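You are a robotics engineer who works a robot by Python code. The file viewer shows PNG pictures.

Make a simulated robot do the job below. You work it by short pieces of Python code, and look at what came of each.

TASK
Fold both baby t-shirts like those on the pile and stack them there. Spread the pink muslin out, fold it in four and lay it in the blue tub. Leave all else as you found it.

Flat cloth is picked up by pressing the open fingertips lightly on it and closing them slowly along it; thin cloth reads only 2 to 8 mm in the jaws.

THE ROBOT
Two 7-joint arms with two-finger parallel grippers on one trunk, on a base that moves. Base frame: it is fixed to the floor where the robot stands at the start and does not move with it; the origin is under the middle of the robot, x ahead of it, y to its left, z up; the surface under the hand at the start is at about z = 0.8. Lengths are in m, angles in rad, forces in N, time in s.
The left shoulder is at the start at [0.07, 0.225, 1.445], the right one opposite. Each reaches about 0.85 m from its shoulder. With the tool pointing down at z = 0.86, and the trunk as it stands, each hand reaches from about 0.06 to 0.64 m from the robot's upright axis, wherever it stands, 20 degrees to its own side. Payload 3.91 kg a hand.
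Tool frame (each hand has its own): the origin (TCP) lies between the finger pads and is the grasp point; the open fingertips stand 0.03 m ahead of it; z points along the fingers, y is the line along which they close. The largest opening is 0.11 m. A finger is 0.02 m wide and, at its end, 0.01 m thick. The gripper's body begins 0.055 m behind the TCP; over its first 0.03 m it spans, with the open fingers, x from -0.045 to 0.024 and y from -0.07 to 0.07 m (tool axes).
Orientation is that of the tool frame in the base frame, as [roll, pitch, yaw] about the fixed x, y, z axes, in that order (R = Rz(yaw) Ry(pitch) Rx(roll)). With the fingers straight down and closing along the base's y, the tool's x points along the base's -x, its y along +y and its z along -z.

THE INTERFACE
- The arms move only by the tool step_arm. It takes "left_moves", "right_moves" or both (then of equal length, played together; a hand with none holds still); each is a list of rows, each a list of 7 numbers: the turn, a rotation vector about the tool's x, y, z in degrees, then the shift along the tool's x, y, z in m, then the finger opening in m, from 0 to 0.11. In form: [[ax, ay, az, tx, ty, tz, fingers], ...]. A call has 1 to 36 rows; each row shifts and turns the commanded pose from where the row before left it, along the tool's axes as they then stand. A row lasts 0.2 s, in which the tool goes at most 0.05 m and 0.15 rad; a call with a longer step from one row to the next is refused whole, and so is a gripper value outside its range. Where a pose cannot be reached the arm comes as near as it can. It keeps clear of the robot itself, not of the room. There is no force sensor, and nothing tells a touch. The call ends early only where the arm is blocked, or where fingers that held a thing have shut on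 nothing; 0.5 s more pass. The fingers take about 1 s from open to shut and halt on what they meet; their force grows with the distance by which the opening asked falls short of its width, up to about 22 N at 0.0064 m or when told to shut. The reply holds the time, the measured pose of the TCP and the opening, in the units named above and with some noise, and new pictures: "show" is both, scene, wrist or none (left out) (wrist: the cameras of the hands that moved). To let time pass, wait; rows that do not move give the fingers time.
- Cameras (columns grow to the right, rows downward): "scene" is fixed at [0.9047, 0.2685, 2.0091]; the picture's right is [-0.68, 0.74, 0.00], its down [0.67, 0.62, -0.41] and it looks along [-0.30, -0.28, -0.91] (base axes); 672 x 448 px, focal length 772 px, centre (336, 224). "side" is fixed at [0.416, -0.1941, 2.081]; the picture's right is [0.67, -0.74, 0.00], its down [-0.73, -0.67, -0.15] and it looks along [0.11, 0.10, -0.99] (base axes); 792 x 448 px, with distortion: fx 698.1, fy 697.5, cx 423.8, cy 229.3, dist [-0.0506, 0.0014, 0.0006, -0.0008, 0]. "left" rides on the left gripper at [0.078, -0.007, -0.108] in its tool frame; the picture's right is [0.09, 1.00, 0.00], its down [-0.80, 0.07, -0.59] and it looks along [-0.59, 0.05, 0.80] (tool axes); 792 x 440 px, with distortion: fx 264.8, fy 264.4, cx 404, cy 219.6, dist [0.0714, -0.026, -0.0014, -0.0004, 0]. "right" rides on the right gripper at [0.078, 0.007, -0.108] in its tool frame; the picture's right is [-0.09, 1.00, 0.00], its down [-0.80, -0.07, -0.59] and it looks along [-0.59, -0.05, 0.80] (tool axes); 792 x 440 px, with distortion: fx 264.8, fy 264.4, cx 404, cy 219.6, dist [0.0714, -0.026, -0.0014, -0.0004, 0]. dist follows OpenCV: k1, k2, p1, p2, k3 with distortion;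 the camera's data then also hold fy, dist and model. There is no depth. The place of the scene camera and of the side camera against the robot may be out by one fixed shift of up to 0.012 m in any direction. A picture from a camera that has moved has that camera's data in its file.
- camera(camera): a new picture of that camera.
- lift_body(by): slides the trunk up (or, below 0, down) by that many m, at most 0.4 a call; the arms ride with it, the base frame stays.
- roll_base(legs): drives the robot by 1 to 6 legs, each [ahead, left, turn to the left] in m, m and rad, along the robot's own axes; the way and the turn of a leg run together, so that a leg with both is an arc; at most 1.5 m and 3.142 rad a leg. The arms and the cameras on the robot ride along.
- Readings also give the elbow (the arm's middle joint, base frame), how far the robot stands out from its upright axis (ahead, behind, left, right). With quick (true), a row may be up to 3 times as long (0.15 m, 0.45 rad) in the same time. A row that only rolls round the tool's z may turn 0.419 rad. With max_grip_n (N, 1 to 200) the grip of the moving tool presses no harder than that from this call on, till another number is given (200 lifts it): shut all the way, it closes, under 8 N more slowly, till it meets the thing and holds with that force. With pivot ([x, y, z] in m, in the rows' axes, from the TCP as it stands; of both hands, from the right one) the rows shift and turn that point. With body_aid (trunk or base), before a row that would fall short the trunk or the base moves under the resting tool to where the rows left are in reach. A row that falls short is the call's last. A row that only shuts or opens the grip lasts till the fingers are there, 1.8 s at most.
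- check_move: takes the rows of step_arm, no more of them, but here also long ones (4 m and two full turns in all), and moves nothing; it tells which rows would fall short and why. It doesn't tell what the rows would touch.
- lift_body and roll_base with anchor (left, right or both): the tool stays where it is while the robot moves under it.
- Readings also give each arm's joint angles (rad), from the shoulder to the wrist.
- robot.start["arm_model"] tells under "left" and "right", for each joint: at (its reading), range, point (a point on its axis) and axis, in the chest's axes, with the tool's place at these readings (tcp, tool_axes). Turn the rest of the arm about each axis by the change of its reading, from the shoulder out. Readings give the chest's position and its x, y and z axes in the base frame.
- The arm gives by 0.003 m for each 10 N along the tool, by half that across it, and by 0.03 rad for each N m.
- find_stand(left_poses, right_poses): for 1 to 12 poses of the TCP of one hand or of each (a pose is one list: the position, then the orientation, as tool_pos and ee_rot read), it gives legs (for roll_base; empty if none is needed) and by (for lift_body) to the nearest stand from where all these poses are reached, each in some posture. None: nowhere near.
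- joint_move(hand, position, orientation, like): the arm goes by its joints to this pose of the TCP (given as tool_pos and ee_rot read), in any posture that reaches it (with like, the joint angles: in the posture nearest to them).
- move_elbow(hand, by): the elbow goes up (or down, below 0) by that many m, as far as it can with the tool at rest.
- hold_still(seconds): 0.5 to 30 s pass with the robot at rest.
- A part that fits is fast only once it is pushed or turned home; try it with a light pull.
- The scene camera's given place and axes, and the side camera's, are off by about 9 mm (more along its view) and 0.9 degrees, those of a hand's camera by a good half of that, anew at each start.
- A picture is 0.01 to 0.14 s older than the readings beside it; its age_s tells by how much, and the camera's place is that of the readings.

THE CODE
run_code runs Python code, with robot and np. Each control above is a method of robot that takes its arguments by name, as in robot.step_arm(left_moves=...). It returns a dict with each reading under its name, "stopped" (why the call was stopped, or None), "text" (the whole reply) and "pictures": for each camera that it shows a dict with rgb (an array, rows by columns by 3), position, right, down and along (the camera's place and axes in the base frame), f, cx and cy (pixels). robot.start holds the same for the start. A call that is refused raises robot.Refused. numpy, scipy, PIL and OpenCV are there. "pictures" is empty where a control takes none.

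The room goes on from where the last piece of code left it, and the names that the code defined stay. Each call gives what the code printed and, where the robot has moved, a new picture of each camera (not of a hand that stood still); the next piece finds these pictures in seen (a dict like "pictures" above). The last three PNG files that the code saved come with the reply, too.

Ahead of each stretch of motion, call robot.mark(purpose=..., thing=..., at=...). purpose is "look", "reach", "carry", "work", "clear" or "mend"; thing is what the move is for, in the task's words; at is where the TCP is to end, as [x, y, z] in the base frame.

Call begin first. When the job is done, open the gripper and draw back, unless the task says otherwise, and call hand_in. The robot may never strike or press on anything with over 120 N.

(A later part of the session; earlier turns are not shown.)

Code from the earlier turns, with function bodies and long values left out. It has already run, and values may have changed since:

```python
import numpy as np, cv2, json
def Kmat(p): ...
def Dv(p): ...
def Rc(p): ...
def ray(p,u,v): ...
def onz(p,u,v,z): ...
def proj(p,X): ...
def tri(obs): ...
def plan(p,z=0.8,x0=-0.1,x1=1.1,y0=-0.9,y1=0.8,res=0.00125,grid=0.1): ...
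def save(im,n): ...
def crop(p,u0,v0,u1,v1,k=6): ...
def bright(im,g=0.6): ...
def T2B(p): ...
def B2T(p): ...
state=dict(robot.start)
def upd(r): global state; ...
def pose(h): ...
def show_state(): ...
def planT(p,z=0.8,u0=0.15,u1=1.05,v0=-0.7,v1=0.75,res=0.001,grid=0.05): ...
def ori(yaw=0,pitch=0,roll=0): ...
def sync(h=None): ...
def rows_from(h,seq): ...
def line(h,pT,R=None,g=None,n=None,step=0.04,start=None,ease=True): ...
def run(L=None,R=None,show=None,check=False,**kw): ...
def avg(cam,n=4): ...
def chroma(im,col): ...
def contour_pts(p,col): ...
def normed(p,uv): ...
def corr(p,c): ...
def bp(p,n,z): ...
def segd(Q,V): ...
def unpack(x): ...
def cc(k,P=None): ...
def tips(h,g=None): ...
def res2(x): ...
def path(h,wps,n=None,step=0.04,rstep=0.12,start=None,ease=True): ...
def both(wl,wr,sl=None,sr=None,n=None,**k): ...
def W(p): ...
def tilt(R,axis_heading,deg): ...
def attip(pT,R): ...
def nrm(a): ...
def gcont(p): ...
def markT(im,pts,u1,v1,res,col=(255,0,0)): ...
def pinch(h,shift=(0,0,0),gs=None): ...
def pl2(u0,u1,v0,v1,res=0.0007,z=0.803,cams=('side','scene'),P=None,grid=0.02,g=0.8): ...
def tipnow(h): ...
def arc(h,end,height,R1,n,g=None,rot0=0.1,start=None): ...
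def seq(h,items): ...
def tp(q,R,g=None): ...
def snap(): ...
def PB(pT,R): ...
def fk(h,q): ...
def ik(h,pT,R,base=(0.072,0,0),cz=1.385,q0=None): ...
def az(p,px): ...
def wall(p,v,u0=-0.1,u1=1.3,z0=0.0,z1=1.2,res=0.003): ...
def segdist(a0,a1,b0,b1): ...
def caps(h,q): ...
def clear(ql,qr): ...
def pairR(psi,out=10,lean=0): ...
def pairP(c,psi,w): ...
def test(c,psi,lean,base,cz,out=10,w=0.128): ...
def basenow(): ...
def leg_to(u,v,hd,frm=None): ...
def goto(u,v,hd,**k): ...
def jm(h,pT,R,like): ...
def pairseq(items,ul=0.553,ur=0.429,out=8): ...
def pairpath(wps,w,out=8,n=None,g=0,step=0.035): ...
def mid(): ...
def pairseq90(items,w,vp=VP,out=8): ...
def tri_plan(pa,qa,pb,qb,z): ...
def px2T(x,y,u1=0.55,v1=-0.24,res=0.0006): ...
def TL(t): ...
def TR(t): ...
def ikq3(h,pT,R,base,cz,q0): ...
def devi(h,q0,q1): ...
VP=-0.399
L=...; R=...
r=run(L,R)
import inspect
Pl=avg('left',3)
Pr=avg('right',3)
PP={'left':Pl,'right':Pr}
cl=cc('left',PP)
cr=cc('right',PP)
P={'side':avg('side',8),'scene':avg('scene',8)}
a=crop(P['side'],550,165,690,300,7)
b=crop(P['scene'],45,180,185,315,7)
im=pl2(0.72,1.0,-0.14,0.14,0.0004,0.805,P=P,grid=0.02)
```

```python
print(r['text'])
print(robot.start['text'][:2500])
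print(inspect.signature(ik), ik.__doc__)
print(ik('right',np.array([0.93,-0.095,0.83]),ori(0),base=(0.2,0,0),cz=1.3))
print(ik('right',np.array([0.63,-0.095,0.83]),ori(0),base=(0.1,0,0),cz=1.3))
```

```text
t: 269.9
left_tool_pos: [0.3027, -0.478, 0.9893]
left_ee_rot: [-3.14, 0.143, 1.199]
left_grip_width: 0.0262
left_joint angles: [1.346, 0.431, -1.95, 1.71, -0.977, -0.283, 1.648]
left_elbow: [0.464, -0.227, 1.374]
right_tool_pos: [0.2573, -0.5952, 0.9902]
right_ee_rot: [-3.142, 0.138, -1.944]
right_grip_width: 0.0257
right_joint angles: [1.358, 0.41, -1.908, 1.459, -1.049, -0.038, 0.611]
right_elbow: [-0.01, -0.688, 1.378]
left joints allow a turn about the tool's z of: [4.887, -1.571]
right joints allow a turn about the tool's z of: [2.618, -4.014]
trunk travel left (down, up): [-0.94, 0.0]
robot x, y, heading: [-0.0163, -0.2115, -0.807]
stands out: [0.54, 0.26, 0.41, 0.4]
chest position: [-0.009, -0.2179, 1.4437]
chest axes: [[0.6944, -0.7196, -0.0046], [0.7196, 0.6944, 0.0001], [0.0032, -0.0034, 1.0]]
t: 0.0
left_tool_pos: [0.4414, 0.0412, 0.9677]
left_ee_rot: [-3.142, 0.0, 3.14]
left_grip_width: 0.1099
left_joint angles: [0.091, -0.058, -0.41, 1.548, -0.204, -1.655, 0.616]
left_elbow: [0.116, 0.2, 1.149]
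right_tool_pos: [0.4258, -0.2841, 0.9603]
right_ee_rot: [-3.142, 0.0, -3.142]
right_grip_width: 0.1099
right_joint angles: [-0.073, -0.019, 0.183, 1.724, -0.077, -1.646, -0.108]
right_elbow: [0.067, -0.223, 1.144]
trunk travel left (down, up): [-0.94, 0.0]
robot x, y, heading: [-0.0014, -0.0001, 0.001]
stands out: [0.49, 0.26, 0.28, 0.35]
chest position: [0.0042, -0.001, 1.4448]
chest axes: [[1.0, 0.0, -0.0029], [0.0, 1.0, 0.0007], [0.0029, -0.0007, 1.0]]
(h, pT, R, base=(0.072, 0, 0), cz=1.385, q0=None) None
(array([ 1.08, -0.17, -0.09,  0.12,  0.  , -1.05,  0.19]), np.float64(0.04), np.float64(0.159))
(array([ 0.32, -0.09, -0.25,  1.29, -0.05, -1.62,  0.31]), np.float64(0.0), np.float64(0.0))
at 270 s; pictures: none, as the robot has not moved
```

```python
for h in ('left','right'):
    m=robot.start['arm_model'][h]
    js=m['joints'] if 'joints' in m else m
    print(h, m.keys() if isinstance(m,dict) else type(m))
    if h=='right':
        print(m)
A=np.array([0.926,-0.087,0.80]); Bc=np.array([0.877,0.078,0.80])
for bu in (0.12,0.15,0.18,0.21,0.24):
  for cz in (1.10,1.15,1.2,1.25,1.3):
    out=[]
    for h,c in (('right',A),('left',Bc)):
        best=None
        for t in range(0,50,4):
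            Rr=tilt(ori(0),10 if h=='right' else -10,t)
            q,e,er=ik(h,attip(c,Rr),Rr,base=(bu,0.03,0),cz=cz)
            if e<0.001 and er<0.01 and q[3]>0.35: best=(t,np.round(q,2)); break
        out.append(best)
    print(bu,cz,out)
```

```text
left dict_keys(['at', 'range', 'point', 'axis', 'slides', 'tcp', 'tool_axes'])
right dict_keys(['at', 'range', 'point', 'axis', 'slides', 'tcp', 'tool_axes'])
{'at': [-0.07418, -0.01937, 0.18343, 1.72369, -0.0761, -1.64532, -0.10838], 'range': [[-1.15192, 2.96706], [-0.40143, 2.56563], [-2.56563, 2.56563], [0.03491, 2.51327], [-1.46608, 1.46608], [-2.00713, 2.00713], [-3.00197, 3.00197]], 'point': [[0.0658, -0.154, 0.0005], [0.0658, -0.224, 0.0005], [0.0594, -0.2223, -0.0892], [0.0641, -0.222, -0.3001], [0.3449, -0.2744, -0.2974], [0.4193, -0.2825, -0.2915], [0.4195, -0.2825, -0.3465]], 'axis': [[0.0, -1.0, 0.0007], [-0.9975, 0.0001, 0.0712], [-0.0712, 0.0187, -0.9973], [-0.1832, -0.9831, -0.0053], [0.079, -0.0093, -0.9968], [-0.1083, -0.9941, 0.0007], [0.005, -0.0013, -1.0]], 'slides': [False, False, False, False, False, False, False], 'tcp': [0.4202, -0.2827, -0.4815], 'tool_axes': [[-1.0, 0.0002, -0.005], [0.0002, 1.0, -0.0013], [0.005, -0.0013, -1.0]]}
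0.12 1.1 [(28, array([ 1.12, -0.13, -0.05,  0.52, -0.01, -1.15,  0.15])), (16, array([ 1.2 , -0.23, -0.12,  0.41, -0.02, -1.34,  0.29]))]
0.12 1.15 [(32, array([ 1.02, -0.12, -0.05,  0.53, -0.01, -1.  ,  0.14])), (20, array([ 1.06, -0.22, -0.17,  0.49, -0.03, -1.22,  0.31]))]
0.12 1.2 [(36, array([ 0.97, -0.12, -0.05,  0.44, -0.01, -0.8 ,  0.13])), (24, array([ 0.98, -0.2 , -0.21,  0.48, -0.03, -1.06,  0.32]))]
0.12 1.25 [(48, array([ 0.85, -0.12, -0.03,  0.42, -0.02, -0.44,  0.1 ])), (32, array([ 0.86, -0.17, -0.28,  0.51, -0.02, -0.83,  0.36]))]
0.12 1.3 [None, (44, array([ 0.77, -0.15, -0.38,  0.43,  0.03, -0.46,  0.42]))]
0.15 1.1 [(20, array([ 1.11, -0.13, -0.06,  0.57, -0.01, -1.33,  0.16])), (8, array([ 1.21, -0.25, -0.11,  0.41, -0.01, -1.49,  0.28]))]
0.15 1.15 [(20, array([ 1.11, -0.13, -0.06,  0.42, -0.01, -1.19,  0.15])), (12, array([ 1.06, -0.23, -0.15,  0.52, -0.02, -1.39,  0.3 ]))]
0.15 1.2 [(24, array([ 1.04, -0.13, -0.06,  0.4 , -0.  , -1.02,  0.15])), (16, array([ 0.97, -0.21, -0.19,  0.53, -0.03, -1.24,  0.32]))]
0.15 1.25 [(32, array([ 0.9 , -0.12, -0.07,  0.45, -0.  , -0.8 ,  0.13])), (20, array([ 0.92, -0.2 , -0.22,  0.45, -0.03, -1.05,  0.33]))]
0.15 1.3 [(44, array([ 0.82, -0.12, -0.04,  0.36, -0.01, -0.42,  0.1 ])), (28, array([ 0.83, -0.18, -0.29,  0.44, -0.02, -0.8 ,  0.37]))]
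0.18 1.1 [(12, array([ 1.11, -0.14, -0.06,  0.59, -0.01, -1.49,  0.17])), (0, array([ 1.23, -0.26, -0.09,  0.38, -0.  , -1.62,  0.28]))]
0.18 1.15 [(12, array([ 1.11, -0.14, -0.07,  0.46, -0.01, -1.36,  0.16])), (4, array([ 1.07, -0.24, -0.14,  0.51, -0.01, -1.53,  0.29]))]
0.18 1.2 [(16, array([ 1.01, -0.13, -0.08,  0.47, -0.01, -1.21,  0.16])), (8, array([ 0.97, -0.23, -0.18,  0.54, -0.02, -1.39,  0.31]))]
0.18 1.25 [(20, array([ 0.97, -0.13, -0.08,  0.39, -0.  , -1.02,  0.15])), (12, array([ 0.91, -0.21, -0.21,  0.5 , -0.03, -1.22,  0.32]))]
0.18 1.3 [(28, array([ 0.87, -0.12, -0.08,  0.37,  0.  , -0.76,  0.14])), (20, array([ 0.78, -0.18, -0.27,  0.54, -0.02, -1.  ,  0.36]))]
0.21 1.1 [(4, array([ 1.12, -0.15, -0.07,  0.58, -0.01, -1.64,  0.17])), (0, array([ 1.  , -0.25, -0.16,  0.77,  0.02, -1.79,  0.27]))]
0.21 1.15 [(4, array([ 1.11, -0.15, -0.07,  0.46, -0.01, -1.51,  0.17])), (0, array([ 0.97, -0.24, -0.16,  0.68,  0.  , -1.67,  0.29]))]
0.21 1.2 [(8, array([ 1.  , -0.14, -0.09,  0.5 , -0.01, -1.37,  0.17])), (0, array([ 0.98, -0.24, -0.16,  0.53, -0.01, -1.53,  0.3 ]))]
0.21 1.25 [(12, array([ 0.94, -0.13, -0.09,  0.45, -0.  , -1.2 ,  0.17])), (4, array([ 0.91, -0.23, -0.19,  0.5 , -0.02, -1.37,  0.32]))]
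0.21 1.3 [(20, array([ 0.81, -0.12, -0.1 ,  0.51,  0.  , -0.98,  0.16])), (8, array([ 0.89, -0.23, -0.21,  0.38, -0.02, -1.16,  0.33]))]
0.24 1.1 [(0, array([ 1.03, -0.15, -0.08,  0.75, -0.02, -1.78,  0.18])), (0, array([ 0.86, -0.23, -0.21,  1.  ,  0.03, -1.89,  0.28]))]
0.24 1.15 [(0, array([ 1.  , -0.14, -0.09,  0.66, -0.02, -1.66,  0.19])), (0, array([ 0.82, -0.22, -0.21,  0.94,  0.02, -1.78,  0.29]))]
0.24 1.2 [(0, array([ 1.01, -0.15, -0.09,  0.49, -0.01, -1.51,  0.18])), (0, array([ 0.79, -0.22, -0.21,  0.83,  0.  , -1.65,  0.3 ]))]
0.24 1.25 [(4, array([ 0.94, -0.14, -0.1 ,  0.47, -0.01, -1.35,  0.18])), (0, array([ 0.81, -0.22, -0.21,  0.67, -0.01, -1.51,  0.32]))]
0.24 1.3 [(12, array([ 0.79, -0.12, -0.12,  0.56, -0.  , -1.16,  0.17])), (0, array([ 0.9 , -0.24, -0.19,  0.37, -0.02, -1.3 ,  0.32]))]
at 270 s; pictures: none, as the robot has not moved
```

```python
cs=cc('scene',P)
save(bright(np.array(crop(P['scene'],400,0,600,230,4))),'a.png')
b=basenow(); print(b)
import math
hd=b[2] if abs(b[2])<3.2 else math.radians(b[2])
def rel(p):
    d=np.array(p[:2])-np.array([0.062,-0.203]); c,s=math.cos(-0.435),math.sin(-0.435)
    return np.round([c*d[0]+s*d[1],-s*d[0]+c*d[1]],3)
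for name,px in dict(colfront=(457,135),colcorner=(472,173),colback=(508,172),plate1=(537,165),plate2=(533,135),plate3=(510,222),plate4=(455,65),plate5=(410,66)).items():
    print(name,[ (z,rel(onz(cs,px[0],px[1],z))) for z in (0.15,0.2,0.25,0.3)])
print(onz(cs,336,224,0.8))
```

```text
[ 0.06164107 -0.20297369 -0.43524487]
colfront [(0.15, array([-0.166, -0.097])), (0.2, array([-0.146, -0.073])), (0.25, array([-0.126, -0.049])), (0.3, array([-0.107, -0.025]))]
colcorner [(0.15, array([-0.152,  0.026])), (0.2, array([-0.133,  0.046])), (0.25, array([-0.113,  0.066])), (0.3, array([-0.094,  0.087]))]
colback [(0.15, array([-0.244,  0.059])), (0.2, array([-0.222,  0.079])), (0.25, array([-0.2  ,  0.098])), (0.3, array([-0.178,  0.118]))]
plate1 [(0.15, array([-0.327,  0.07 ])), (0.2, array([-0.303,  0.089])), (0.25, array([-0.279,  0.108])), (0.3, array([-0.255,  0.127]))]
plate2 [(0.15, array([-0.362, -0.018])), (0.2, array([-0.337,  0.004])), (0.25, array([-0.312,  0.025])), (0.3, array([-0.287,  0.047]))]
plate3 [(0.15, array([-0.18 ,  0.194])), (0.2, array([-0.16,  0.21])), (0.25, array([-0.14 ,  0.226])), (0.3, array([-0.12 ,  0.242]))]
plate4 [(0.15, array([-0.262, -0.309])), (0.2, array([-0.24, -0.28])), (0.25, array([-0.217, -0.25 ])), (0.3, array([-0.195, -0.221]))]
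plate5 [(0.15, array([-0.14 , -0.355])), (0.2, array([-0.121, -0.324])), (0.25, array([-0.102, -0.293])), (0.3, array([-0.083, -0.263]))]
[ 0.51055231 -0.08928766  0.8       ]
at 270 s; pictures: a.png
```

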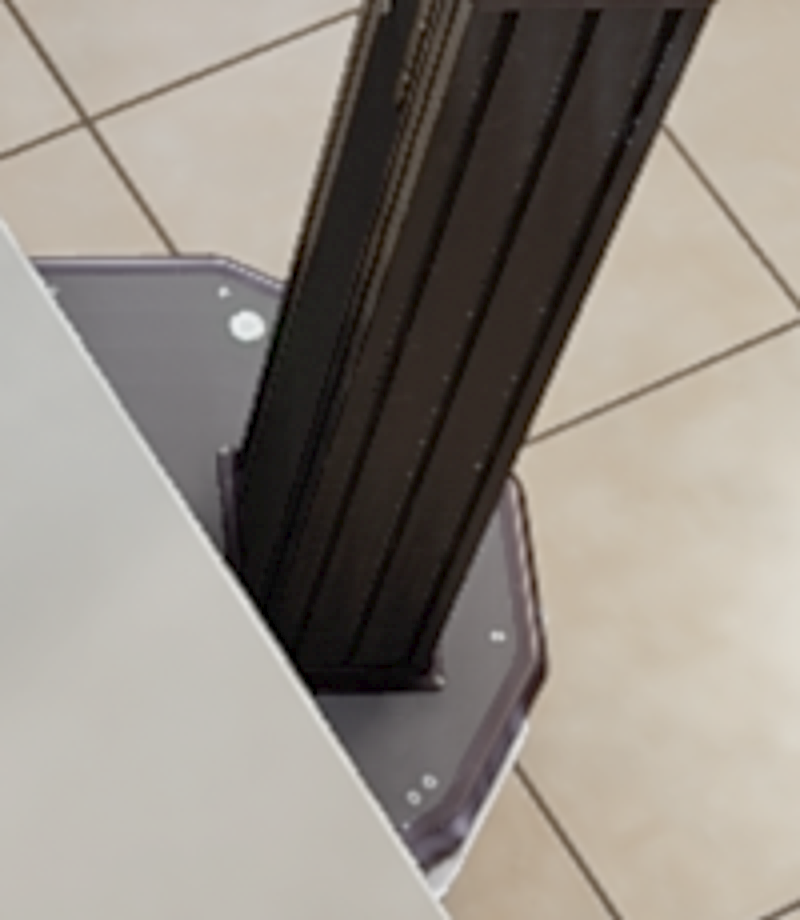

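```python
robot.mark(purpose='reach',thing='pink muslin',at=W([0.90,0.0,0.90]))
r=goto(0.20,0.03,0)
show_state()
print(state['text'] if 'text' in state else '')
ql=np.array(state['left_joint angles']); qr=np.array(state['right_joint angles'])
bs=tuple(basenow()); print(bs)
for h,c,yw,t,q0 in (('left',[0.86,0.085,1.16],-20,4,ql),('right',[0.905,-0.09,1.16],20,10,qr)):
    for y in (yw,yw*2):
        Rr=tilt(ori(y),0,t)
        q,e,er=ik(h,attip(np.array(c),Rr),Rr,base=(bs[0],bs[1],0),cz=1.444)
        print(h,y,q,e,er,devi(h,q0,q))
```

```text
base [0.204 0.027 0.009] None
left T [0.612  0.0751 0.9894] z [ 0.06 -0.13 -0.99] y [ 0.9   0.43 -0.  ] g 0.0262 elbowT [0.54 0.36 1.37] [1.346, 0.435, -1.95, 1.714, -0.977, -0.284, 1.649]
right T [ 0.6663 -0.0388  0.9903] z [-0.06  0.12 -0.99] y [-0.9  -0.43  0.  ] g 0.0257 elbowT [ 0.55 -0.3   1.38] [1.358, 0.41, -1.908, 1.461, -1.049, -0.04, 0.613]
t 272.4 baseT [0.204 0.027 0.   ] 0.009 chest z 1.4437 stopped None
t: 272.4
left_tool_pos: [0.5975, -0.1524, 0.9894]
left_ee_rot: [-3.14, 0.143, 1.642]
left_grip_width: 0.0262
left_joint angles: [1.346, 0.435, -1.95, 1.714, -0.977, -0.284, 1.649]
left_elbow: [0.636, 0.142, 1.374]
right_tool_pos: [0.6067, -0.2782, 0.9903]
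right_ee_rot: [3.14, 0.136, -1.501]
right_grip_width: 0.0257
right_joint angles: [1.358, 0.41, -1.908, 1.461, -1.049, -0.04, 0.613]
right_elbow: [0.405, -0.478, 1.378]
trunk travel left (down, up): [-0.939, 0.001]
robot x, y, heading: [0.2001, -0.0494, -0.363]
stands out: [0.54, 0.26, 0.41, 0.4]
chest position: [0.2053, -0.0514, 1.4437]
chest axes: [[0.9356, -0.3529, -0.0048], [0.3529, 0.9356, -0.001], [0.0049, -0.0007, 1.0]]
(np.float64(0.2043760254252335), np.float64(0.026661024574916845), np.float64(0.008755130674792222))
left -20 [ 0.89 -0.21 -0.21  1.01  0.03 -1.85 -0.08] 0.0 0.0 (np.float64(0.189), np.float64(0.0), np.float64(-0.082))
left -40 [ 0.89 -0.21 -0.21  1.01  0.03 -1.85 -0.43] 0.0 0.0 (np.float64(0.189), np.float64(0.0), np.float64(-0.08))
right 20 [ 0.93 -0.13 -0.13  0.96 -0.02 -1.72 -0.15] 0.0 0.0 (np.float64(0.209), np.float64(0.0), np.float64(-0.009))
right 40 [ 0.93 -0.13 -0.13  0.96 -0.02 -1.72 -0.49] 0.0 0.0 (np.float64(0.209), np.float64(0.0), np.float64(-0.006))
at 272 s; pictures: scene, right, left, side
```

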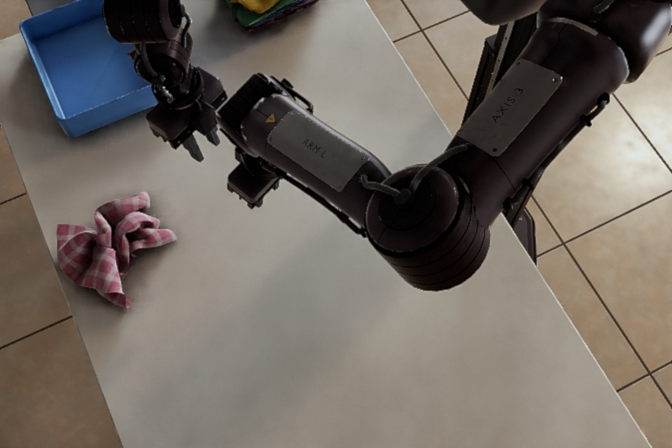

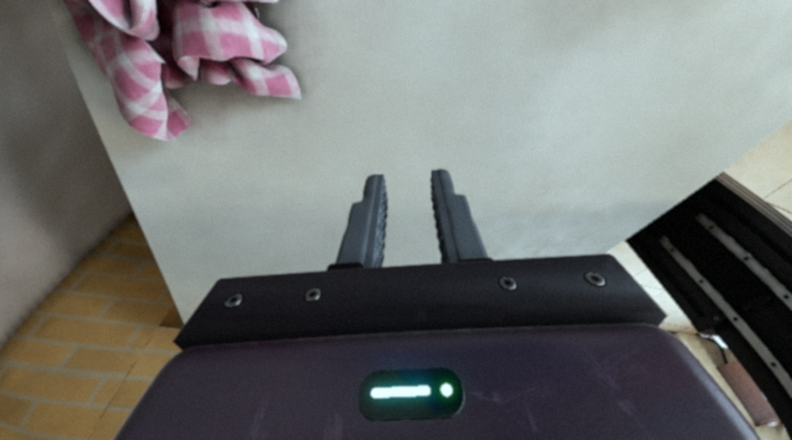

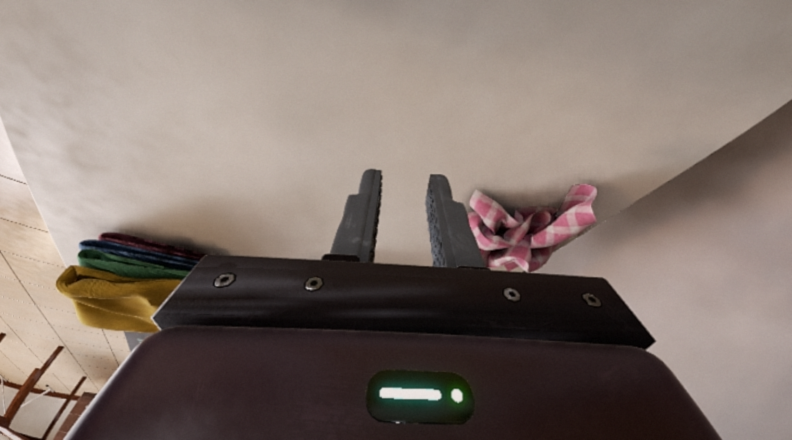

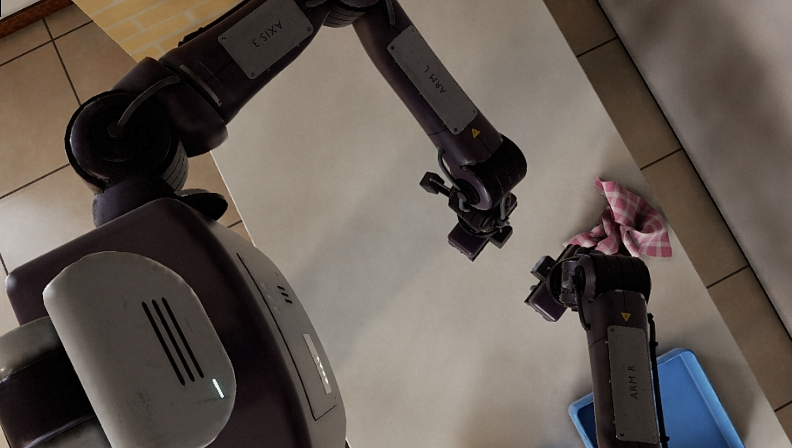

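```python
Pl=avg('left',6); Pr=avg('right',6)
save(crop(Pl,455,170,615,285,8),'a.png'); save(crop(Pr,60,0,320,150,5),'b.png')
```

```text
at 272 s; pictures: a.png, b.png
```

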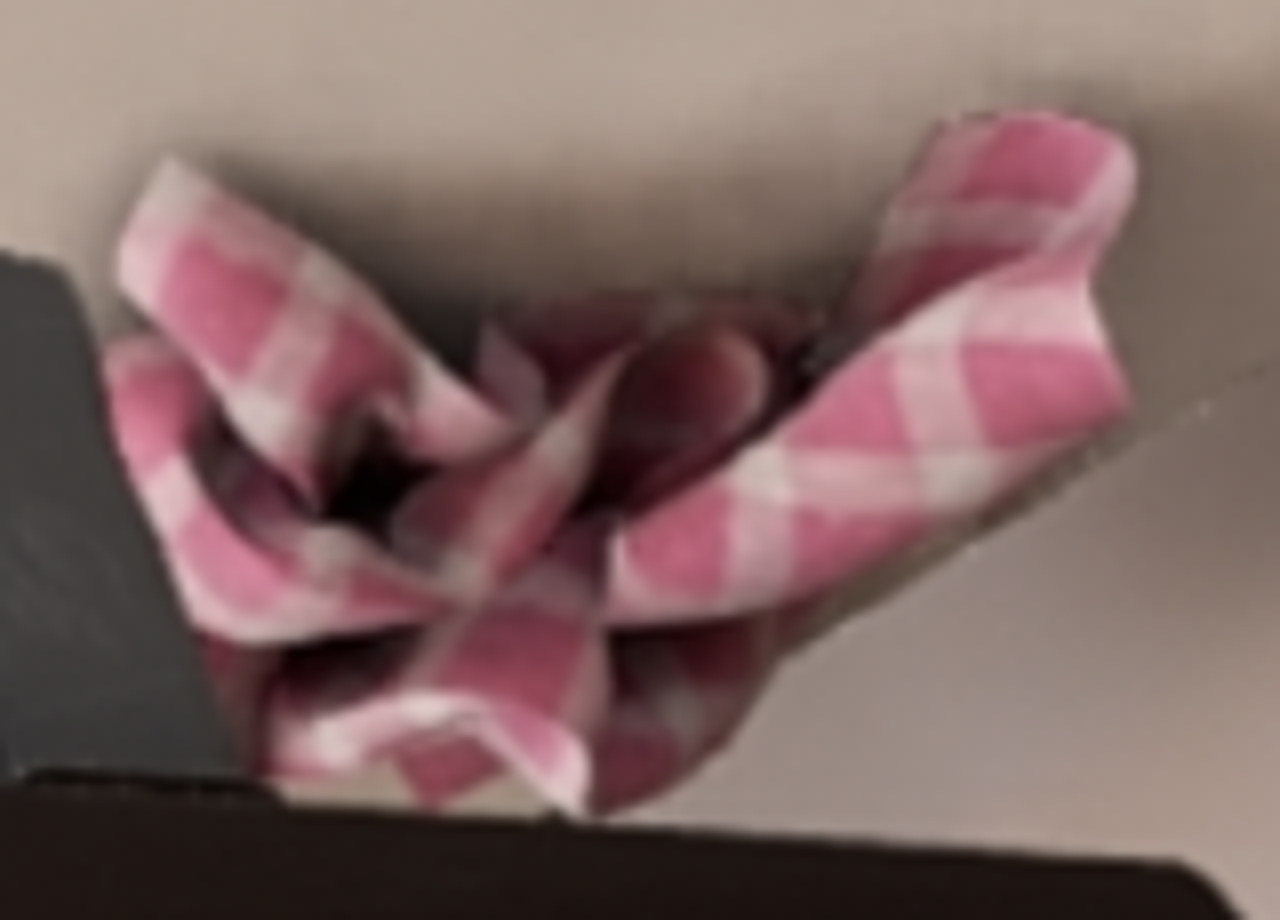

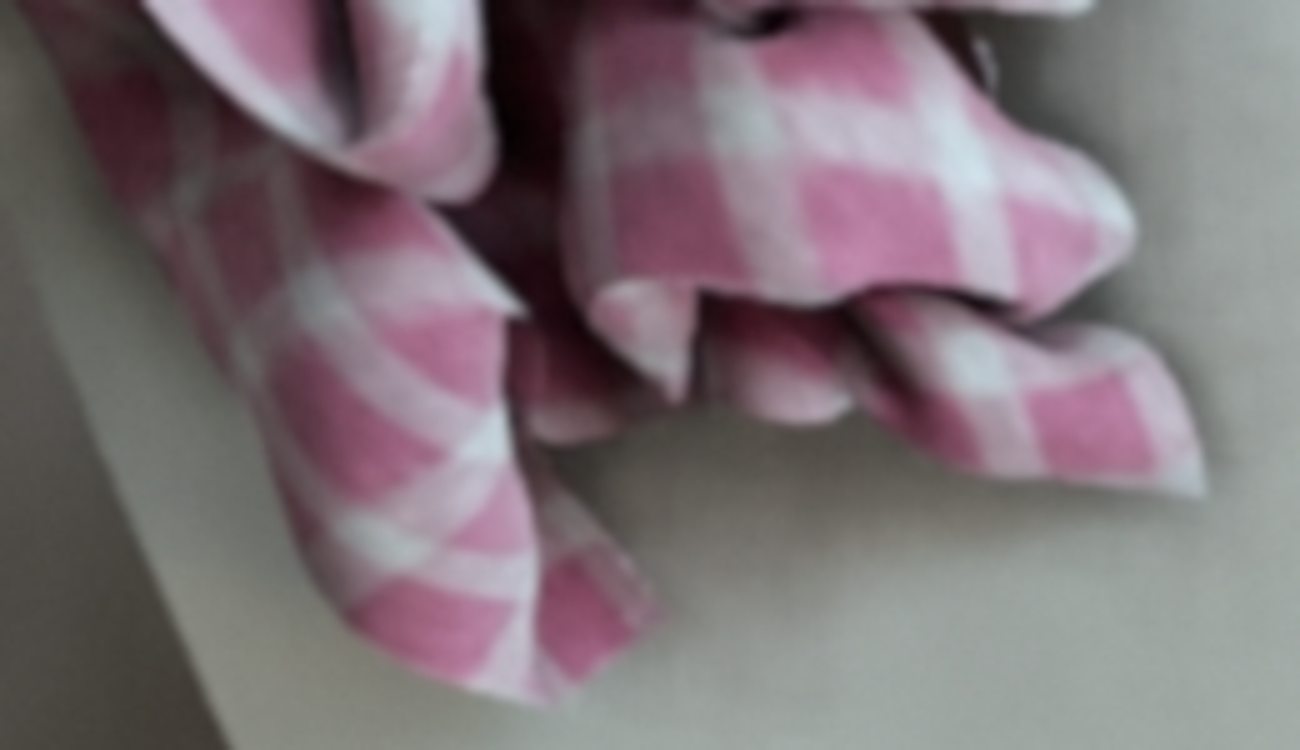

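```python
import dis
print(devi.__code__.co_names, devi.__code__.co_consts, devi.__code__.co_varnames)
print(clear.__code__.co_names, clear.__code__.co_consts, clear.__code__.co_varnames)
o=fk('left',ql); print([np.round(x,3) for x in o] if isinstance(o,tuple) else o)
for h,cs_,yw,t,q0 in (('left',[[0.86,0.085,1.16],[0.85,0.13,1.16],[0.85,0.1,1.20]],-30,2,ql),('right',[[0.905,-0.09,1.16],[0.90,-0.13,1.16],[0.90,-0.10,1.20],[0.87,-0.10,1.2],[0.92,-0.1,1.14]],20,10,qr)):
    for c in cs_:
      for tt in (t,t+10,0):
        Rr=tilt(ori(yw),0,tt)
        q,e,er=ik(h,attip(np.array(c),Rr),Rr,base=(bs[0],bs[1],0),cz=1.444)
        print(h,c,tt,q,e,er,devi(h,q0,q))
```

```text
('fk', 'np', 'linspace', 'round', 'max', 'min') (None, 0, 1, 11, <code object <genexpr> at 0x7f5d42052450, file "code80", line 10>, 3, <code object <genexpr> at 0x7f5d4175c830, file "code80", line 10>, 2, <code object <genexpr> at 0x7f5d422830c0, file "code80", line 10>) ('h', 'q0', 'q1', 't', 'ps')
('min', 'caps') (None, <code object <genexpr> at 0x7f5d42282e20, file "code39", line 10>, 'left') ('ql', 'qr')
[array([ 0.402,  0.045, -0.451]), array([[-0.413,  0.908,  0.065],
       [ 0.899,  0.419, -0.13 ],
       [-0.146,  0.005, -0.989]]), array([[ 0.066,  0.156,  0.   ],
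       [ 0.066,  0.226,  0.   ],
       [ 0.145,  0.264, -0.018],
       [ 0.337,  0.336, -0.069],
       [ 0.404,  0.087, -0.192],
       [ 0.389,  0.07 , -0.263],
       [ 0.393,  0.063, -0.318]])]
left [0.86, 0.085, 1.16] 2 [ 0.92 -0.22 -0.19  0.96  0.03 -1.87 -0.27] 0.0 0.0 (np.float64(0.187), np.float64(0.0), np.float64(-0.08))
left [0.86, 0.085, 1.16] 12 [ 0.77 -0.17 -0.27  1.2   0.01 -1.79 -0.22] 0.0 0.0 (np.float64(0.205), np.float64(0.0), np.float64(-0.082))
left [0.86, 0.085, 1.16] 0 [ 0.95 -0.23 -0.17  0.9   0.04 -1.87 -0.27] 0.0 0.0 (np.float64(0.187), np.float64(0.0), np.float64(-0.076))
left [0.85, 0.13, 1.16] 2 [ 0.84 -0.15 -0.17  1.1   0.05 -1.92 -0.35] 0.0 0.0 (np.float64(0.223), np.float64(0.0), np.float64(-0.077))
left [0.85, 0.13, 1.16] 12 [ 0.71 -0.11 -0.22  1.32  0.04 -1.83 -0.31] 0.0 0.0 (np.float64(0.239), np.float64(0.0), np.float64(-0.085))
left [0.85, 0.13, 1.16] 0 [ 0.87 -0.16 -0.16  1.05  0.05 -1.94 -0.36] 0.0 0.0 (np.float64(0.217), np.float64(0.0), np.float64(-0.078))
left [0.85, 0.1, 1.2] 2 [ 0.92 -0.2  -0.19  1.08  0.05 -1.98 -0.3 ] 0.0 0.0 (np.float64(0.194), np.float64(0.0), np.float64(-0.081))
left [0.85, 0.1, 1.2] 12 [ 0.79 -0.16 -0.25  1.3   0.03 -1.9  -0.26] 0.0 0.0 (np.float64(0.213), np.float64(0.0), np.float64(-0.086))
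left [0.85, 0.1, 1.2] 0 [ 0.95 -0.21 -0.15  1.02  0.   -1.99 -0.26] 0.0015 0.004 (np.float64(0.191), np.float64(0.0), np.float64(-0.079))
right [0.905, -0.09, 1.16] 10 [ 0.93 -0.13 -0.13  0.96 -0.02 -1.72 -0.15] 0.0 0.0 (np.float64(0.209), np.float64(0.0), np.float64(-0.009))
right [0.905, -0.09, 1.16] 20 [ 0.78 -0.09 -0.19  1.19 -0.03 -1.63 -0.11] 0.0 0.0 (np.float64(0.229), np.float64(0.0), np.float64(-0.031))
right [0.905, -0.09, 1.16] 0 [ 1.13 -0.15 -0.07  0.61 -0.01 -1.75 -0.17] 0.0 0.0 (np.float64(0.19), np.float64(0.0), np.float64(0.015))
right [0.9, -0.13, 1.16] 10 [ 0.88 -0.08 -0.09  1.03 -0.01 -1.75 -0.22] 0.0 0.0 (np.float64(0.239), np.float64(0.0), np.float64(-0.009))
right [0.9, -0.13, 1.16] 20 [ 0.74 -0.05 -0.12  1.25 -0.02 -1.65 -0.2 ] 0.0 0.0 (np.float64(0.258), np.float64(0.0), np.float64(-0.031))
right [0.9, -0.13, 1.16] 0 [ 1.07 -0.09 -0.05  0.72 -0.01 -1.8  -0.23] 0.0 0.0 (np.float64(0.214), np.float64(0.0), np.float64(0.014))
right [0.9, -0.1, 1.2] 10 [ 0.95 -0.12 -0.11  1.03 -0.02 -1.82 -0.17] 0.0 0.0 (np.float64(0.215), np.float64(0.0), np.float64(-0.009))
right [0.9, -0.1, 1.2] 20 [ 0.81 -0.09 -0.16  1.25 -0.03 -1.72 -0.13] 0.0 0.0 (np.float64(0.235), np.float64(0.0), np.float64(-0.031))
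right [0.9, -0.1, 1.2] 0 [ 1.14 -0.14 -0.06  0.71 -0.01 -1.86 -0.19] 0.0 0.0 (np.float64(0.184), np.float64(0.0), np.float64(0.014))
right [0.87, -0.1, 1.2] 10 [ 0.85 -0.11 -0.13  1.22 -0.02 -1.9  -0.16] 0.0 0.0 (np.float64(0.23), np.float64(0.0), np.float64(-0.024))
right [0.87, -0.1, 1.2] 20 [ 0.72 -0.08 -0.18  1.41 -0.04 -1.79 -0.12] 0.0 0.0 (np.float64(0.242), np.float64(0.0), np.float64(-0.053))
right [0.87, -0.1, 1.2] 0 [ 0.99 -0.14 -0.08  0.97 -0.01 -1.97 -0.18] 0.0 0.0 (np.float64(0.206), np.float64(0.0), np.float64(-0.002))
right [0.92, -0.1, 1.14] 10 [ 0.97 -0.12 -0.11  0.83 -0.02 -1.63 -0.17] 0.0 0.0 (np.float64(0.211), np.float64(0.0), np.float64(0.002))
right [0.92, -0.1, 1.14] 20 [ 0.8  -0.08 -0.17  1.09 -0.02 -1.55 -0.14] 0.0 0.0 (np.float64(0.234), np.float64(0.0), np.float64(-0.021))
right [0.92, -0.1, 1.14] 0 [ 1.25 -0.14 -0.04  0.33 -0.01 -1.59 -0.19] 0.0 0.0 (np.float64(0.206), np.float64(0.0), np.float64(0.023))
at 272 s; pictures: none, as the robot has not moved
```

```python
RA=tilt(ori(20),0,4); RB=tilt(ori(-35),0,2)
pa=attip(np.array([0.912,-0.085,1.155]),RA); pb=attip(np.array([0.868,0.092,1.16]),RB)
qa,e,er=ik('right',pa,RA,base=(bs[0],bs[1],0),cz=1.444); print(qa,e,er,devi('right',qr,qa))
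qb,e,er=ik('left',pb,RB,base=(bs[0],bs[1],0),cz=1.444); print(qb,e,er,devi('left',ql,qb))
robot.mark(purpose='reach',thing='pink muslin',at=W([0.912,-0.085,0.92]))
try:
    r=jm('right',pa,RA,list(map(float,qa))); show_state()
    robot.mark(purpose='reach',thing='pink muslin',at=W([0.868,0.092,0.92]))
    r=jm('left',pb,RB,list(map(float,qb))); show_state()
except robot.Refused as e: print('refused',e)
```

```text
[ 1.08 -0.15 -0.09  0.68 -0.02 -1.7  -0.16] 0.0 0.0 (np.float64(0.19), np.float64(0.0), np.float64(0.011))
[ 0.94 -0.21 -0.17  0.92  0.03 -1.85 -0.37] 0.0 0.0 (np.float64(0.192), np.float64(0.0), np.float64(-0.076))
refused it found no way there; nothing moved
at 272 s; pictures: scene, side
```

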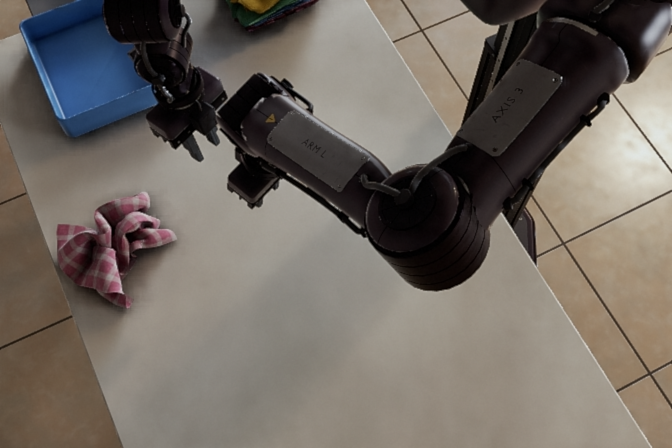

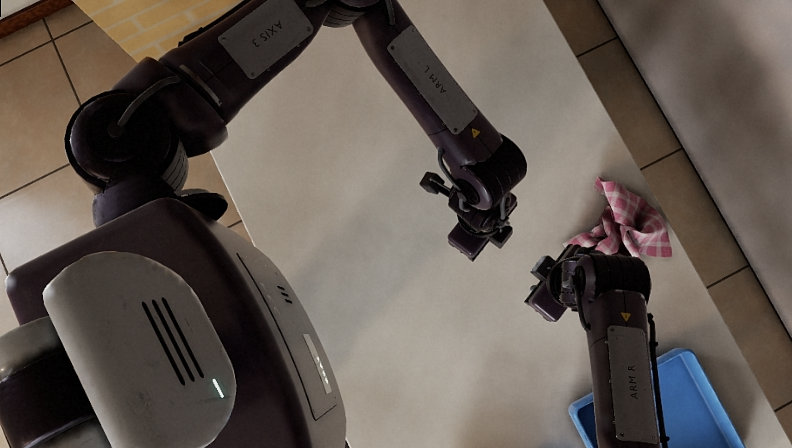

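```python
sync()
L,R=both([tp(np.array([0.868,0.092,1.16]),RB,0.029)],[tp(np.array([0.912,-0.085,1.155]),RA,0.029)])
print(len(L))
r=run(L,R,check=True); print(r['text'])
for t in np.linspace(0,1,11):
    o=fk('right',qr+(qa-qr)*t); o2=fk('left',ql+(qb-ql)*t)
    print(round(t,1),np.round(o[0],3),np.round(o[1][:,2],2),np.round(o2[0],3),clear(ql,qr+(qa-qr)*t))
```

```text
16
right hand would fall short: row 16 (row 16: joint 3 at its end (1 is at the shoulder); short by 0.017 m and 0.07 rad; another posture of the arm reaches the last pose; with body_aid the robot looks for a place from which the rows are in reach)
right hand would fall short: row 16 (row 16: joint 3 at its end (1 is at the shoulder); short by 0.017 m and 0.07 rad; another posture of the arm reaches the last pose; with body_aid the robot looks for a place from which the rows are in reach)
0.0 [ 0.455 -0.069 -0.45 ] [-0.05  0.12 -0.99] [ 0.402  0.045 -0.451] 0.04684351322746447
0.1 [ 0.536 -0.001 -0.399] [ 0.21  0.26 -0.94] [ 0.476 -0.032 -0.399] 0.03051621955176776
0.2 [ 0.609  0.046 -0.331] [ 0.44  0.35 -0.83] [ 0.543 -0.087 -0.33 ] 0.05191479125859052
0.3 [ 0.672  0.066 -0.257] [ 0.63  0.35 -0.69] [ 0.601 -0.113 -0.257] 0.07363896242337825
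0.4 [ 0.722  0.058 -0.192] [ 0.77  0.28 -0.58] [ 0.651 -0.111 -0.191] 0.11017171735967998
0.5 [ 0.759  0.027 -0.146] [ 0.83  0.15 -0.53] [ 0.69  -0.085 -0.144] 0.15026883941244928
0.6 [ 0.781 -0.016 -0.126] [ 0.83  0.01 -0.56] [ 0.717 -0.044 -0.124] 0.17588996281497798
0.7 [ 0.787 -0.061 -0.134] [ 0.75 -0.1  -0.66] [ 0.728  0.001 -0.131] 0.17977821263723814
0.8 [ 0.775 -0.097 -0.166] [ 0.58 -0.15 -0.8 ] [ 0.722  0.039 -0.161] 0.17735458894003764
0.9 [ 0.746 -0.116 -0.211] [ 0.35 -0.12 -0.93] [ 0.698  0.063 -0.207] 0.17015763724843208
1.0 [ 0.701 -0.114 -0.259] [ 0.07 -0.   -1.  ] [ 0.657  0.068 -0.256] 0.1592562714455925
at 272 s; pictures: scene, side
```

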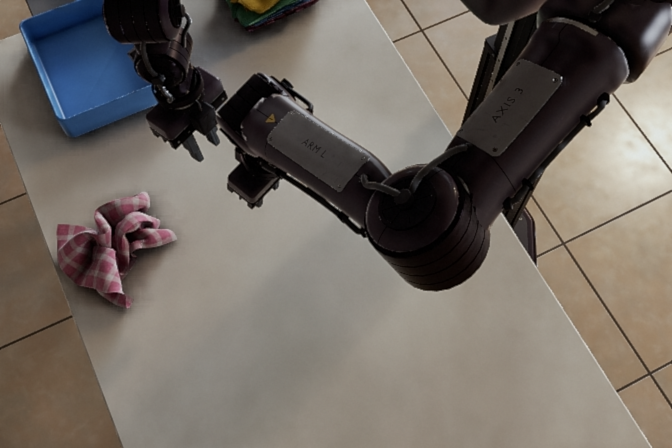

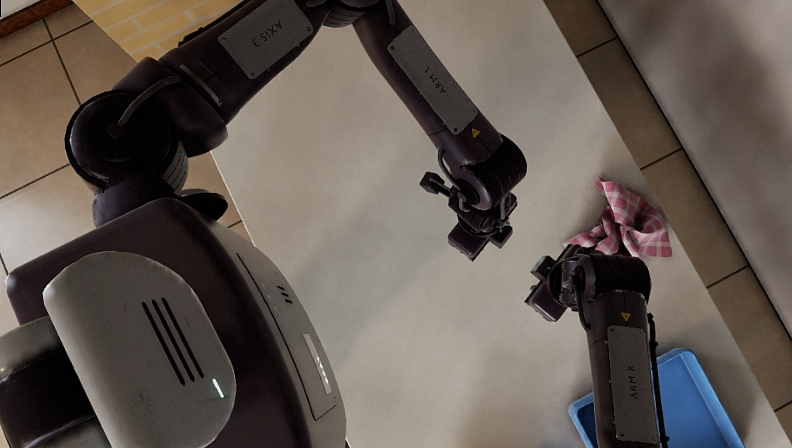

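```python
for ln in (20,35,50,60):
    wl=[tp(np.array([0.80,0.11,1.10]),tilt(ori(-50),0,ln),0.029),tp(np.array([0.868,0.092,1.16]),RB,0.029)]
    wr=[tp(np.array([0.84,-0.08,1.10]),tilt(ori(50),0,ln),0.029),tp(np.array([0.912,-0.085,1.155]),RA,0.029)]
    L,R=both(wl,wr)
    r=run(L,R,check=True); print(ln,len(L))
# how far can the elbows drop with the tools at rest, part way?
import itertools
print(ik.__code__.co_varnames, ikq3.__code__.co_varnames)
```

```text
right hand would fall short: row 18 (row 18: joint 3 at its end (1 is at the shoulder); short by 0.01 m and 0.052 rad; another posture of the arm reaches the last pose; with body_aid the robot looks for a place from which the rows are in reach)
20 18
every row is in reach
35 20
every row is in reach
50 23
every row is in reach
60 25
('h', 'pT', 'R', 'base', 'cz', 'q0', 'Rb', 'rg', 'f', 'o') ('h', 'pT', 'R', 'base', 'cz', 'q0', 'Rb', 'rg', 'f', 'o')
at 272 s; pictures: scene, side
```

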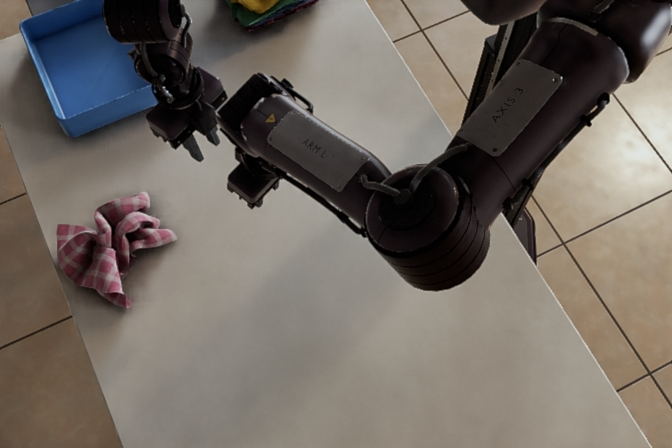

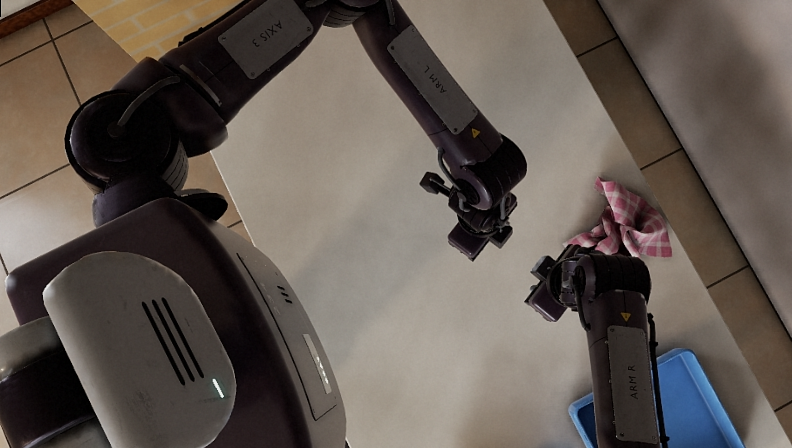

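```python
wl=[tp(np.array([0.84,0.11,1.10]),tilt(ori(-45),0,45),0.029)]
wr=[tp(np.array([0.87,-0.085,1.10]),tilt(ori(40),0,45),0.029)]
L,R=both(wl,wr)
r=run(L,R,check=True)
if 'short' not in r['text']:
    robot.mark(purpose='reach',thing='pink muslin',at=W([0.90,0.0,1.15]))
    r=run(L,R); show_state()
```

```text
every row is in reach
left err mm [ 0.8 -0.6 -0.4] deg 0.4 g 0.0293
right err mm [ 0.1 -0.5 -0.3] deg 0.3 g 0.0288
left T [0.8196 0.1094 1.1208] z [ 0.71 -0.   -0.71] y [0.5 0.7 0.5] g 0.0293 elbowT [0.54 0.38 1.42] [1.52, 0.485, -1.894, 1.628, -0.794, -0.754, 1.723]
right T [ 0.8488 -0.0855  1.1209] z [ 0.71  0.   -0.7 ] y [-0.45  0.77 -0.45] g 0.0288 elbowT [ 0.52 -0.35  1.38] [1.307, 0.616, -1.616, 1.574, -0.733, -0.796, 1.492]
t 276.5 baseT [0.204 0.027 0.   ] 0.009 chest z 1.4435 stopped None
at 277 s; pictures: scene, right, left, side
```

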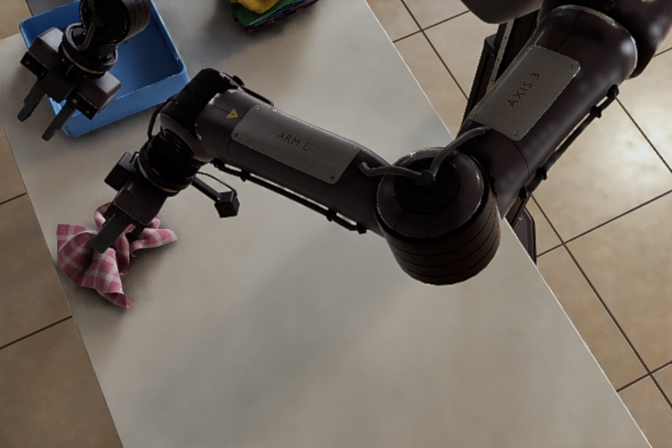

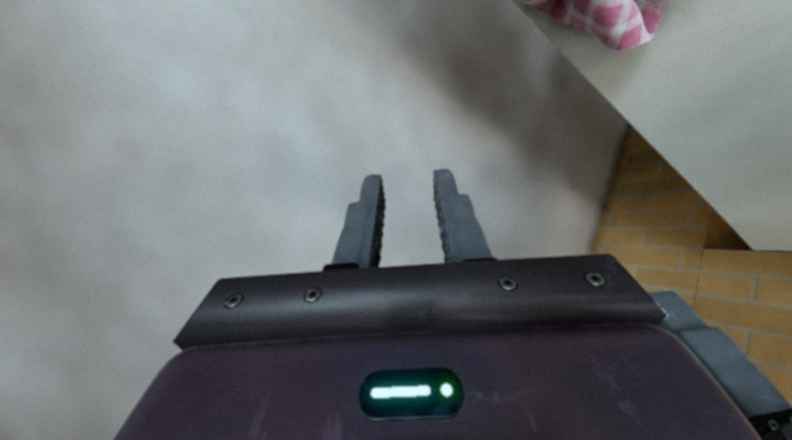

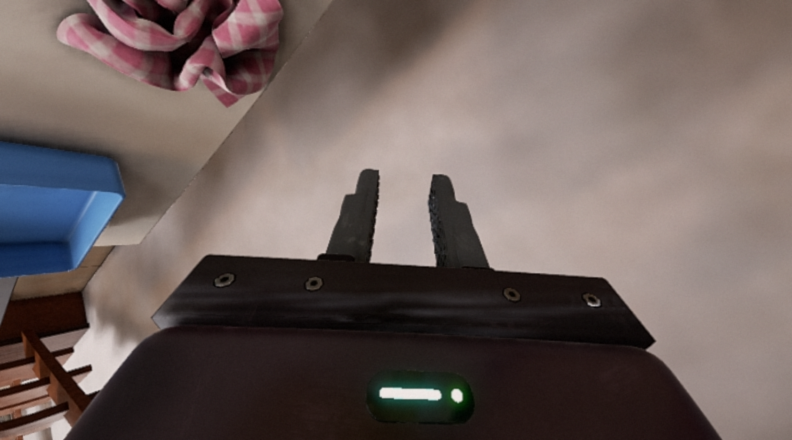

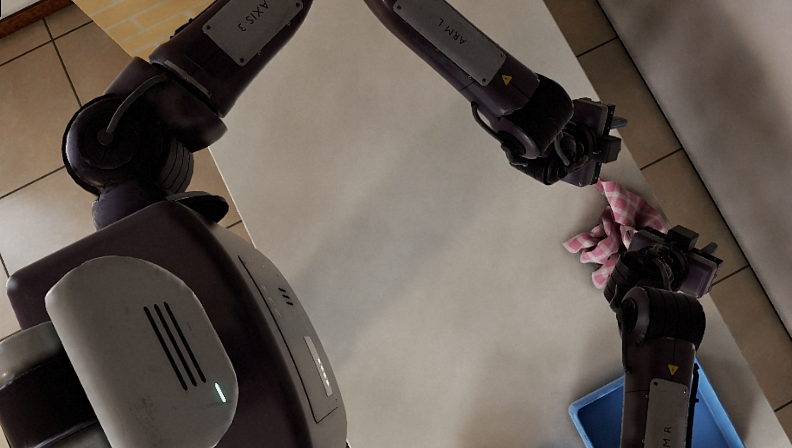

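```python
cs=cc('side',P)
print('wall foot',onz(cs,600,3,0),onz(cs,700,178,0),onz(cs,790,340,0))
ql=np.array(state['left_joint angles']); qr=np.array(state['right_joint angles'])
print(devi('right',qr,qa),devi('left',ql,qb))
for t in np.linspace(0,1,11):
    o=fk('right',qr+(qa-qr)*t); o2=fk('left',ql+(qb-ql)*t)
    print(round(t,1),np.round(o[0],3),np.round(o[1][:,2],2),np.round(o2[0],3),np.round(o2[1][:,2],2),round(clear(ql,qr+(qa-qr)*t),3),round(clear(ql+(qb-ql)*t,qa),3),round(clear(ql+(qb-ql)*t,qr),3),round(clear(qb,qr+(qa-qr)*t),3))
```

```text
wall foot [1.57773771 0.10748184 0.        ] [ 1.34530406 -0.49560073  0.        ] [ 1.14507009 -1.01435565  0.        ]
(np.float64(0.173), np.float64(0.0), np.float64(0.079)) (np.float64(0.197), np.float64(0.0), np.float64(0.009))
0.0 [ 0.636 -0.117 -0.317] [ 0.71 -0.   -0.7 ] [ 0.609  0.079 -0.317] [ 0.71 -0.01 -0.7 ] 0.053 0.138 0.053 0.087
0.1 [ 0.685 -0.094 -0.255] [ 0.81 -0.02 -0.59] [ 0.645  0.024 -0.259] [ 0.81 -0.07 -0.58] 0.062 0.072 0.013 0.027
0.2 [ 0.722 -0.085 -0.197] [ 0.86 -0.06 -0.5 ] [ 0.672 -0.012 -0.199] [ 0.88 -0.08 -0.47] 0.085 0.031 0.009 -0.001
0.3 [ 0.749 -0.089 -0.149] [ 0.88 -0.12 -0.46] [ 0.694 -0.027 -0.146] [ 0.92 -0.03 -0.4 ] 0.105 -0.008 0.037 0.019
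0.4 [ 0.767 -0.102 -0.117] [ 0.87 -0.19 -0.46] [ 0.711 -0.024 -0.107] [ 0.92  0.04 -0.38] 0.13 -0.03 0.055 0.036
0.5 [ 0.777 -0.12  -0.104] [ 0.82 -0.26 -0.52] [ 0.724 -0.007 -0.086] [ 0.89  0.12 -0.43] 0.155 -0.025 0.08 0.045
0.6 [ 0.78  -0.138 -0.109] [ 0.74 -0.29 -0.61] [ 0.731  0.018 -0.087] [ 0.82  0.2  -0.53] 0.178 -0.009 0.108 0.058
0.7 [ 0.774 -0.15  -0.132] [ 0.62 -0.28 -0.73] [ 0.73   0.044 -0.11 ] [ 0.7   0.23 -0.68] 0.187 0.011 0.133 0.069
0.8 [ 0.76  -0.151 -0.169] [ 0.47 -0.23 -0.85] [ 0.719  0.063 -0.15 ] [ 0.52  0.21 -0.83] 0.178 0.034 0.128 0.076
0.9 [ 0.736 -0.139 -0.213] [ 0.28 -0.13 -0.95] [ 0.694  0.072 -0.201] [ 0.29  0.13 -0.95] 0.163 0.036 0.111 0.068
1.0 [ 0.701 -0.114 -0.259] [ 0.07 -0.   -1.  ] [ 0.657  0.068 -0.256] [ 0.03 -0.   -1.  ] 0.138 0.04 0.087 0.04
at 277 s; pictures: none, as the robot has not moved
```

```python
robot.mark(purpose='reach',thing='pink muslin',at=W([0.90,0.0,1.15]))
r=robot.move_elbow(hand='left',by=-0.27); upd(r); print(r['stopped'])
r=robot.move_elbow(hand='right',by=-0.23); upd(r); print(r['stopped'])
sync(); show_state()
L,R=both([tp(np.array([0.868,0.092,1.15]),RB,0.029)],[tp(np.array([0.912,-0.09,1.15]),RA,0.029)])
r=run(L,R,check=True)
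```

```text
None
None
left T [0.8193 0.11   1.1214] z [ 0.71 -0.   -0.71] y [0.5  0.71 0.5 ] g 0.0293 elbowT [0.4  0.32 1.18] [0.394, 0.267, -0.658, 1.684, 0.103, -1.204, -0.19]
right T [ 0.8491 -0.0849  1.1214] z [ 0.71  0.01 -0.71] y [-0.46  0.77 -0.45] g 0.0288 elbowT [ 0.39 -0.24  1.17] [0.349, 0.159, -0.463, 1.618, 0.159, -1.148, -0.349]
t 281.6 baseT [0.204 0.027 0.   ] 0.009 chest z 1.4442 stopped None
every row is in reach
at 282 s; pictures: scene, side
```

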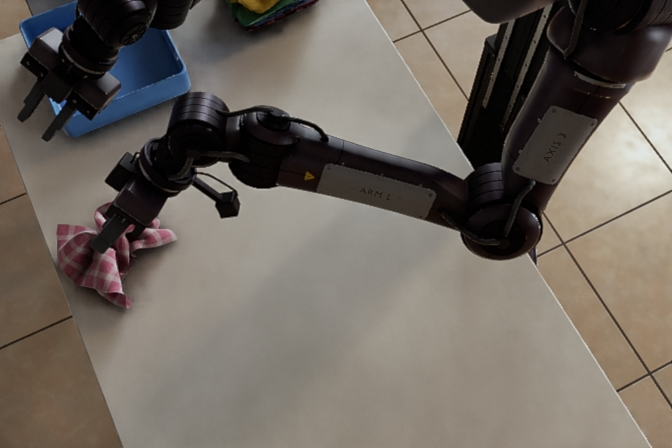

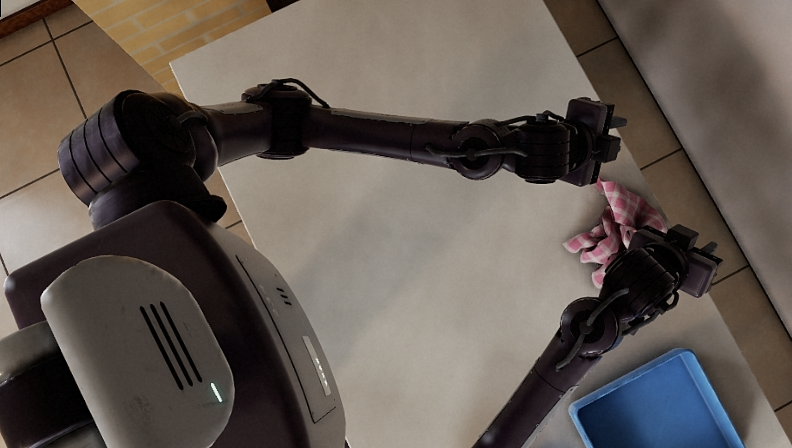

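```python
RA=tilt(ori(20),0,8); RB=tilt(ori(-35),0,2)
L,R=both([tp(np.array([0.868,0.10,1.125]),RB,0.029)],[tp(np.array([0.918,-0.095,1.125]),RA,0.029)])
r=run(L,R,check=True)
if 'short' not in r['text']:
    robot.mark(purpose='reach',thing='pink muslin',at=W([0.90,0.0,0.915]))
    r=run(L,R); show_state()
    if state['left_joint angles'][2]>-1 and state['right_joint angles'][2]>-1:
        r=robot.lift_body(by=-0.245); upd(r); sync(); show_state()
```

```text
every row is in reach
left err mm [0.5 0.2 0.4] deg 0.4 g 0.0293
right err mm [ 0.1 -1.  -0.5] deg 0.3 g 0.0288
left T [0.8675 0.1002 1.1554] z [ 0.04  0.01 -1.  ] y [0.57 0.82 0.03] g 0.0293 elbowT [0.54 0.2  1.33] [1.093, -0.175, 0.042, 0.585, -1.077, -1.717, 0.585]
right T [ 0.9139 -0.096   1.1542] z [ 0.14 -0.   -0.99] y [-0.33  0.94 -0.05] g 0.0288 elbowT [ 0.53 -0.16  1.29] [0.96, -0.127, -0.138, 0.819, 0.136, -1.642, -0.284]
t 285.4 baseT [0.204 0.027 0.   ] 0.009 chest z 1.4438 stopped None
left T [0.8666 0.0994 0.9107] z [ 0.04  0.01 -1.  ] y [0.57 0.82 0.03] g 0.0293 elbowT [0.54 0.2  1.08] [1.101, -0.173, 0.035, 0.571, -1.08, -1.707, 0.592]
right T [ 0.9134 -0.0959  0.9097] z [ 0.14 -0.   -0.99] y [-0.33  0.94 -0.05] g 0.0288 elbowT [ 0.53 -0.16  1.05] [0.965, -0.127, -0.138, 0.81, 0.14, -1.639, -0.286]
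t 289.1 baseT [0.204 0.027 0.   ] 0.009 chest z 1.199 stopped None
at 289 s; pictures: scene, right, left, side
```

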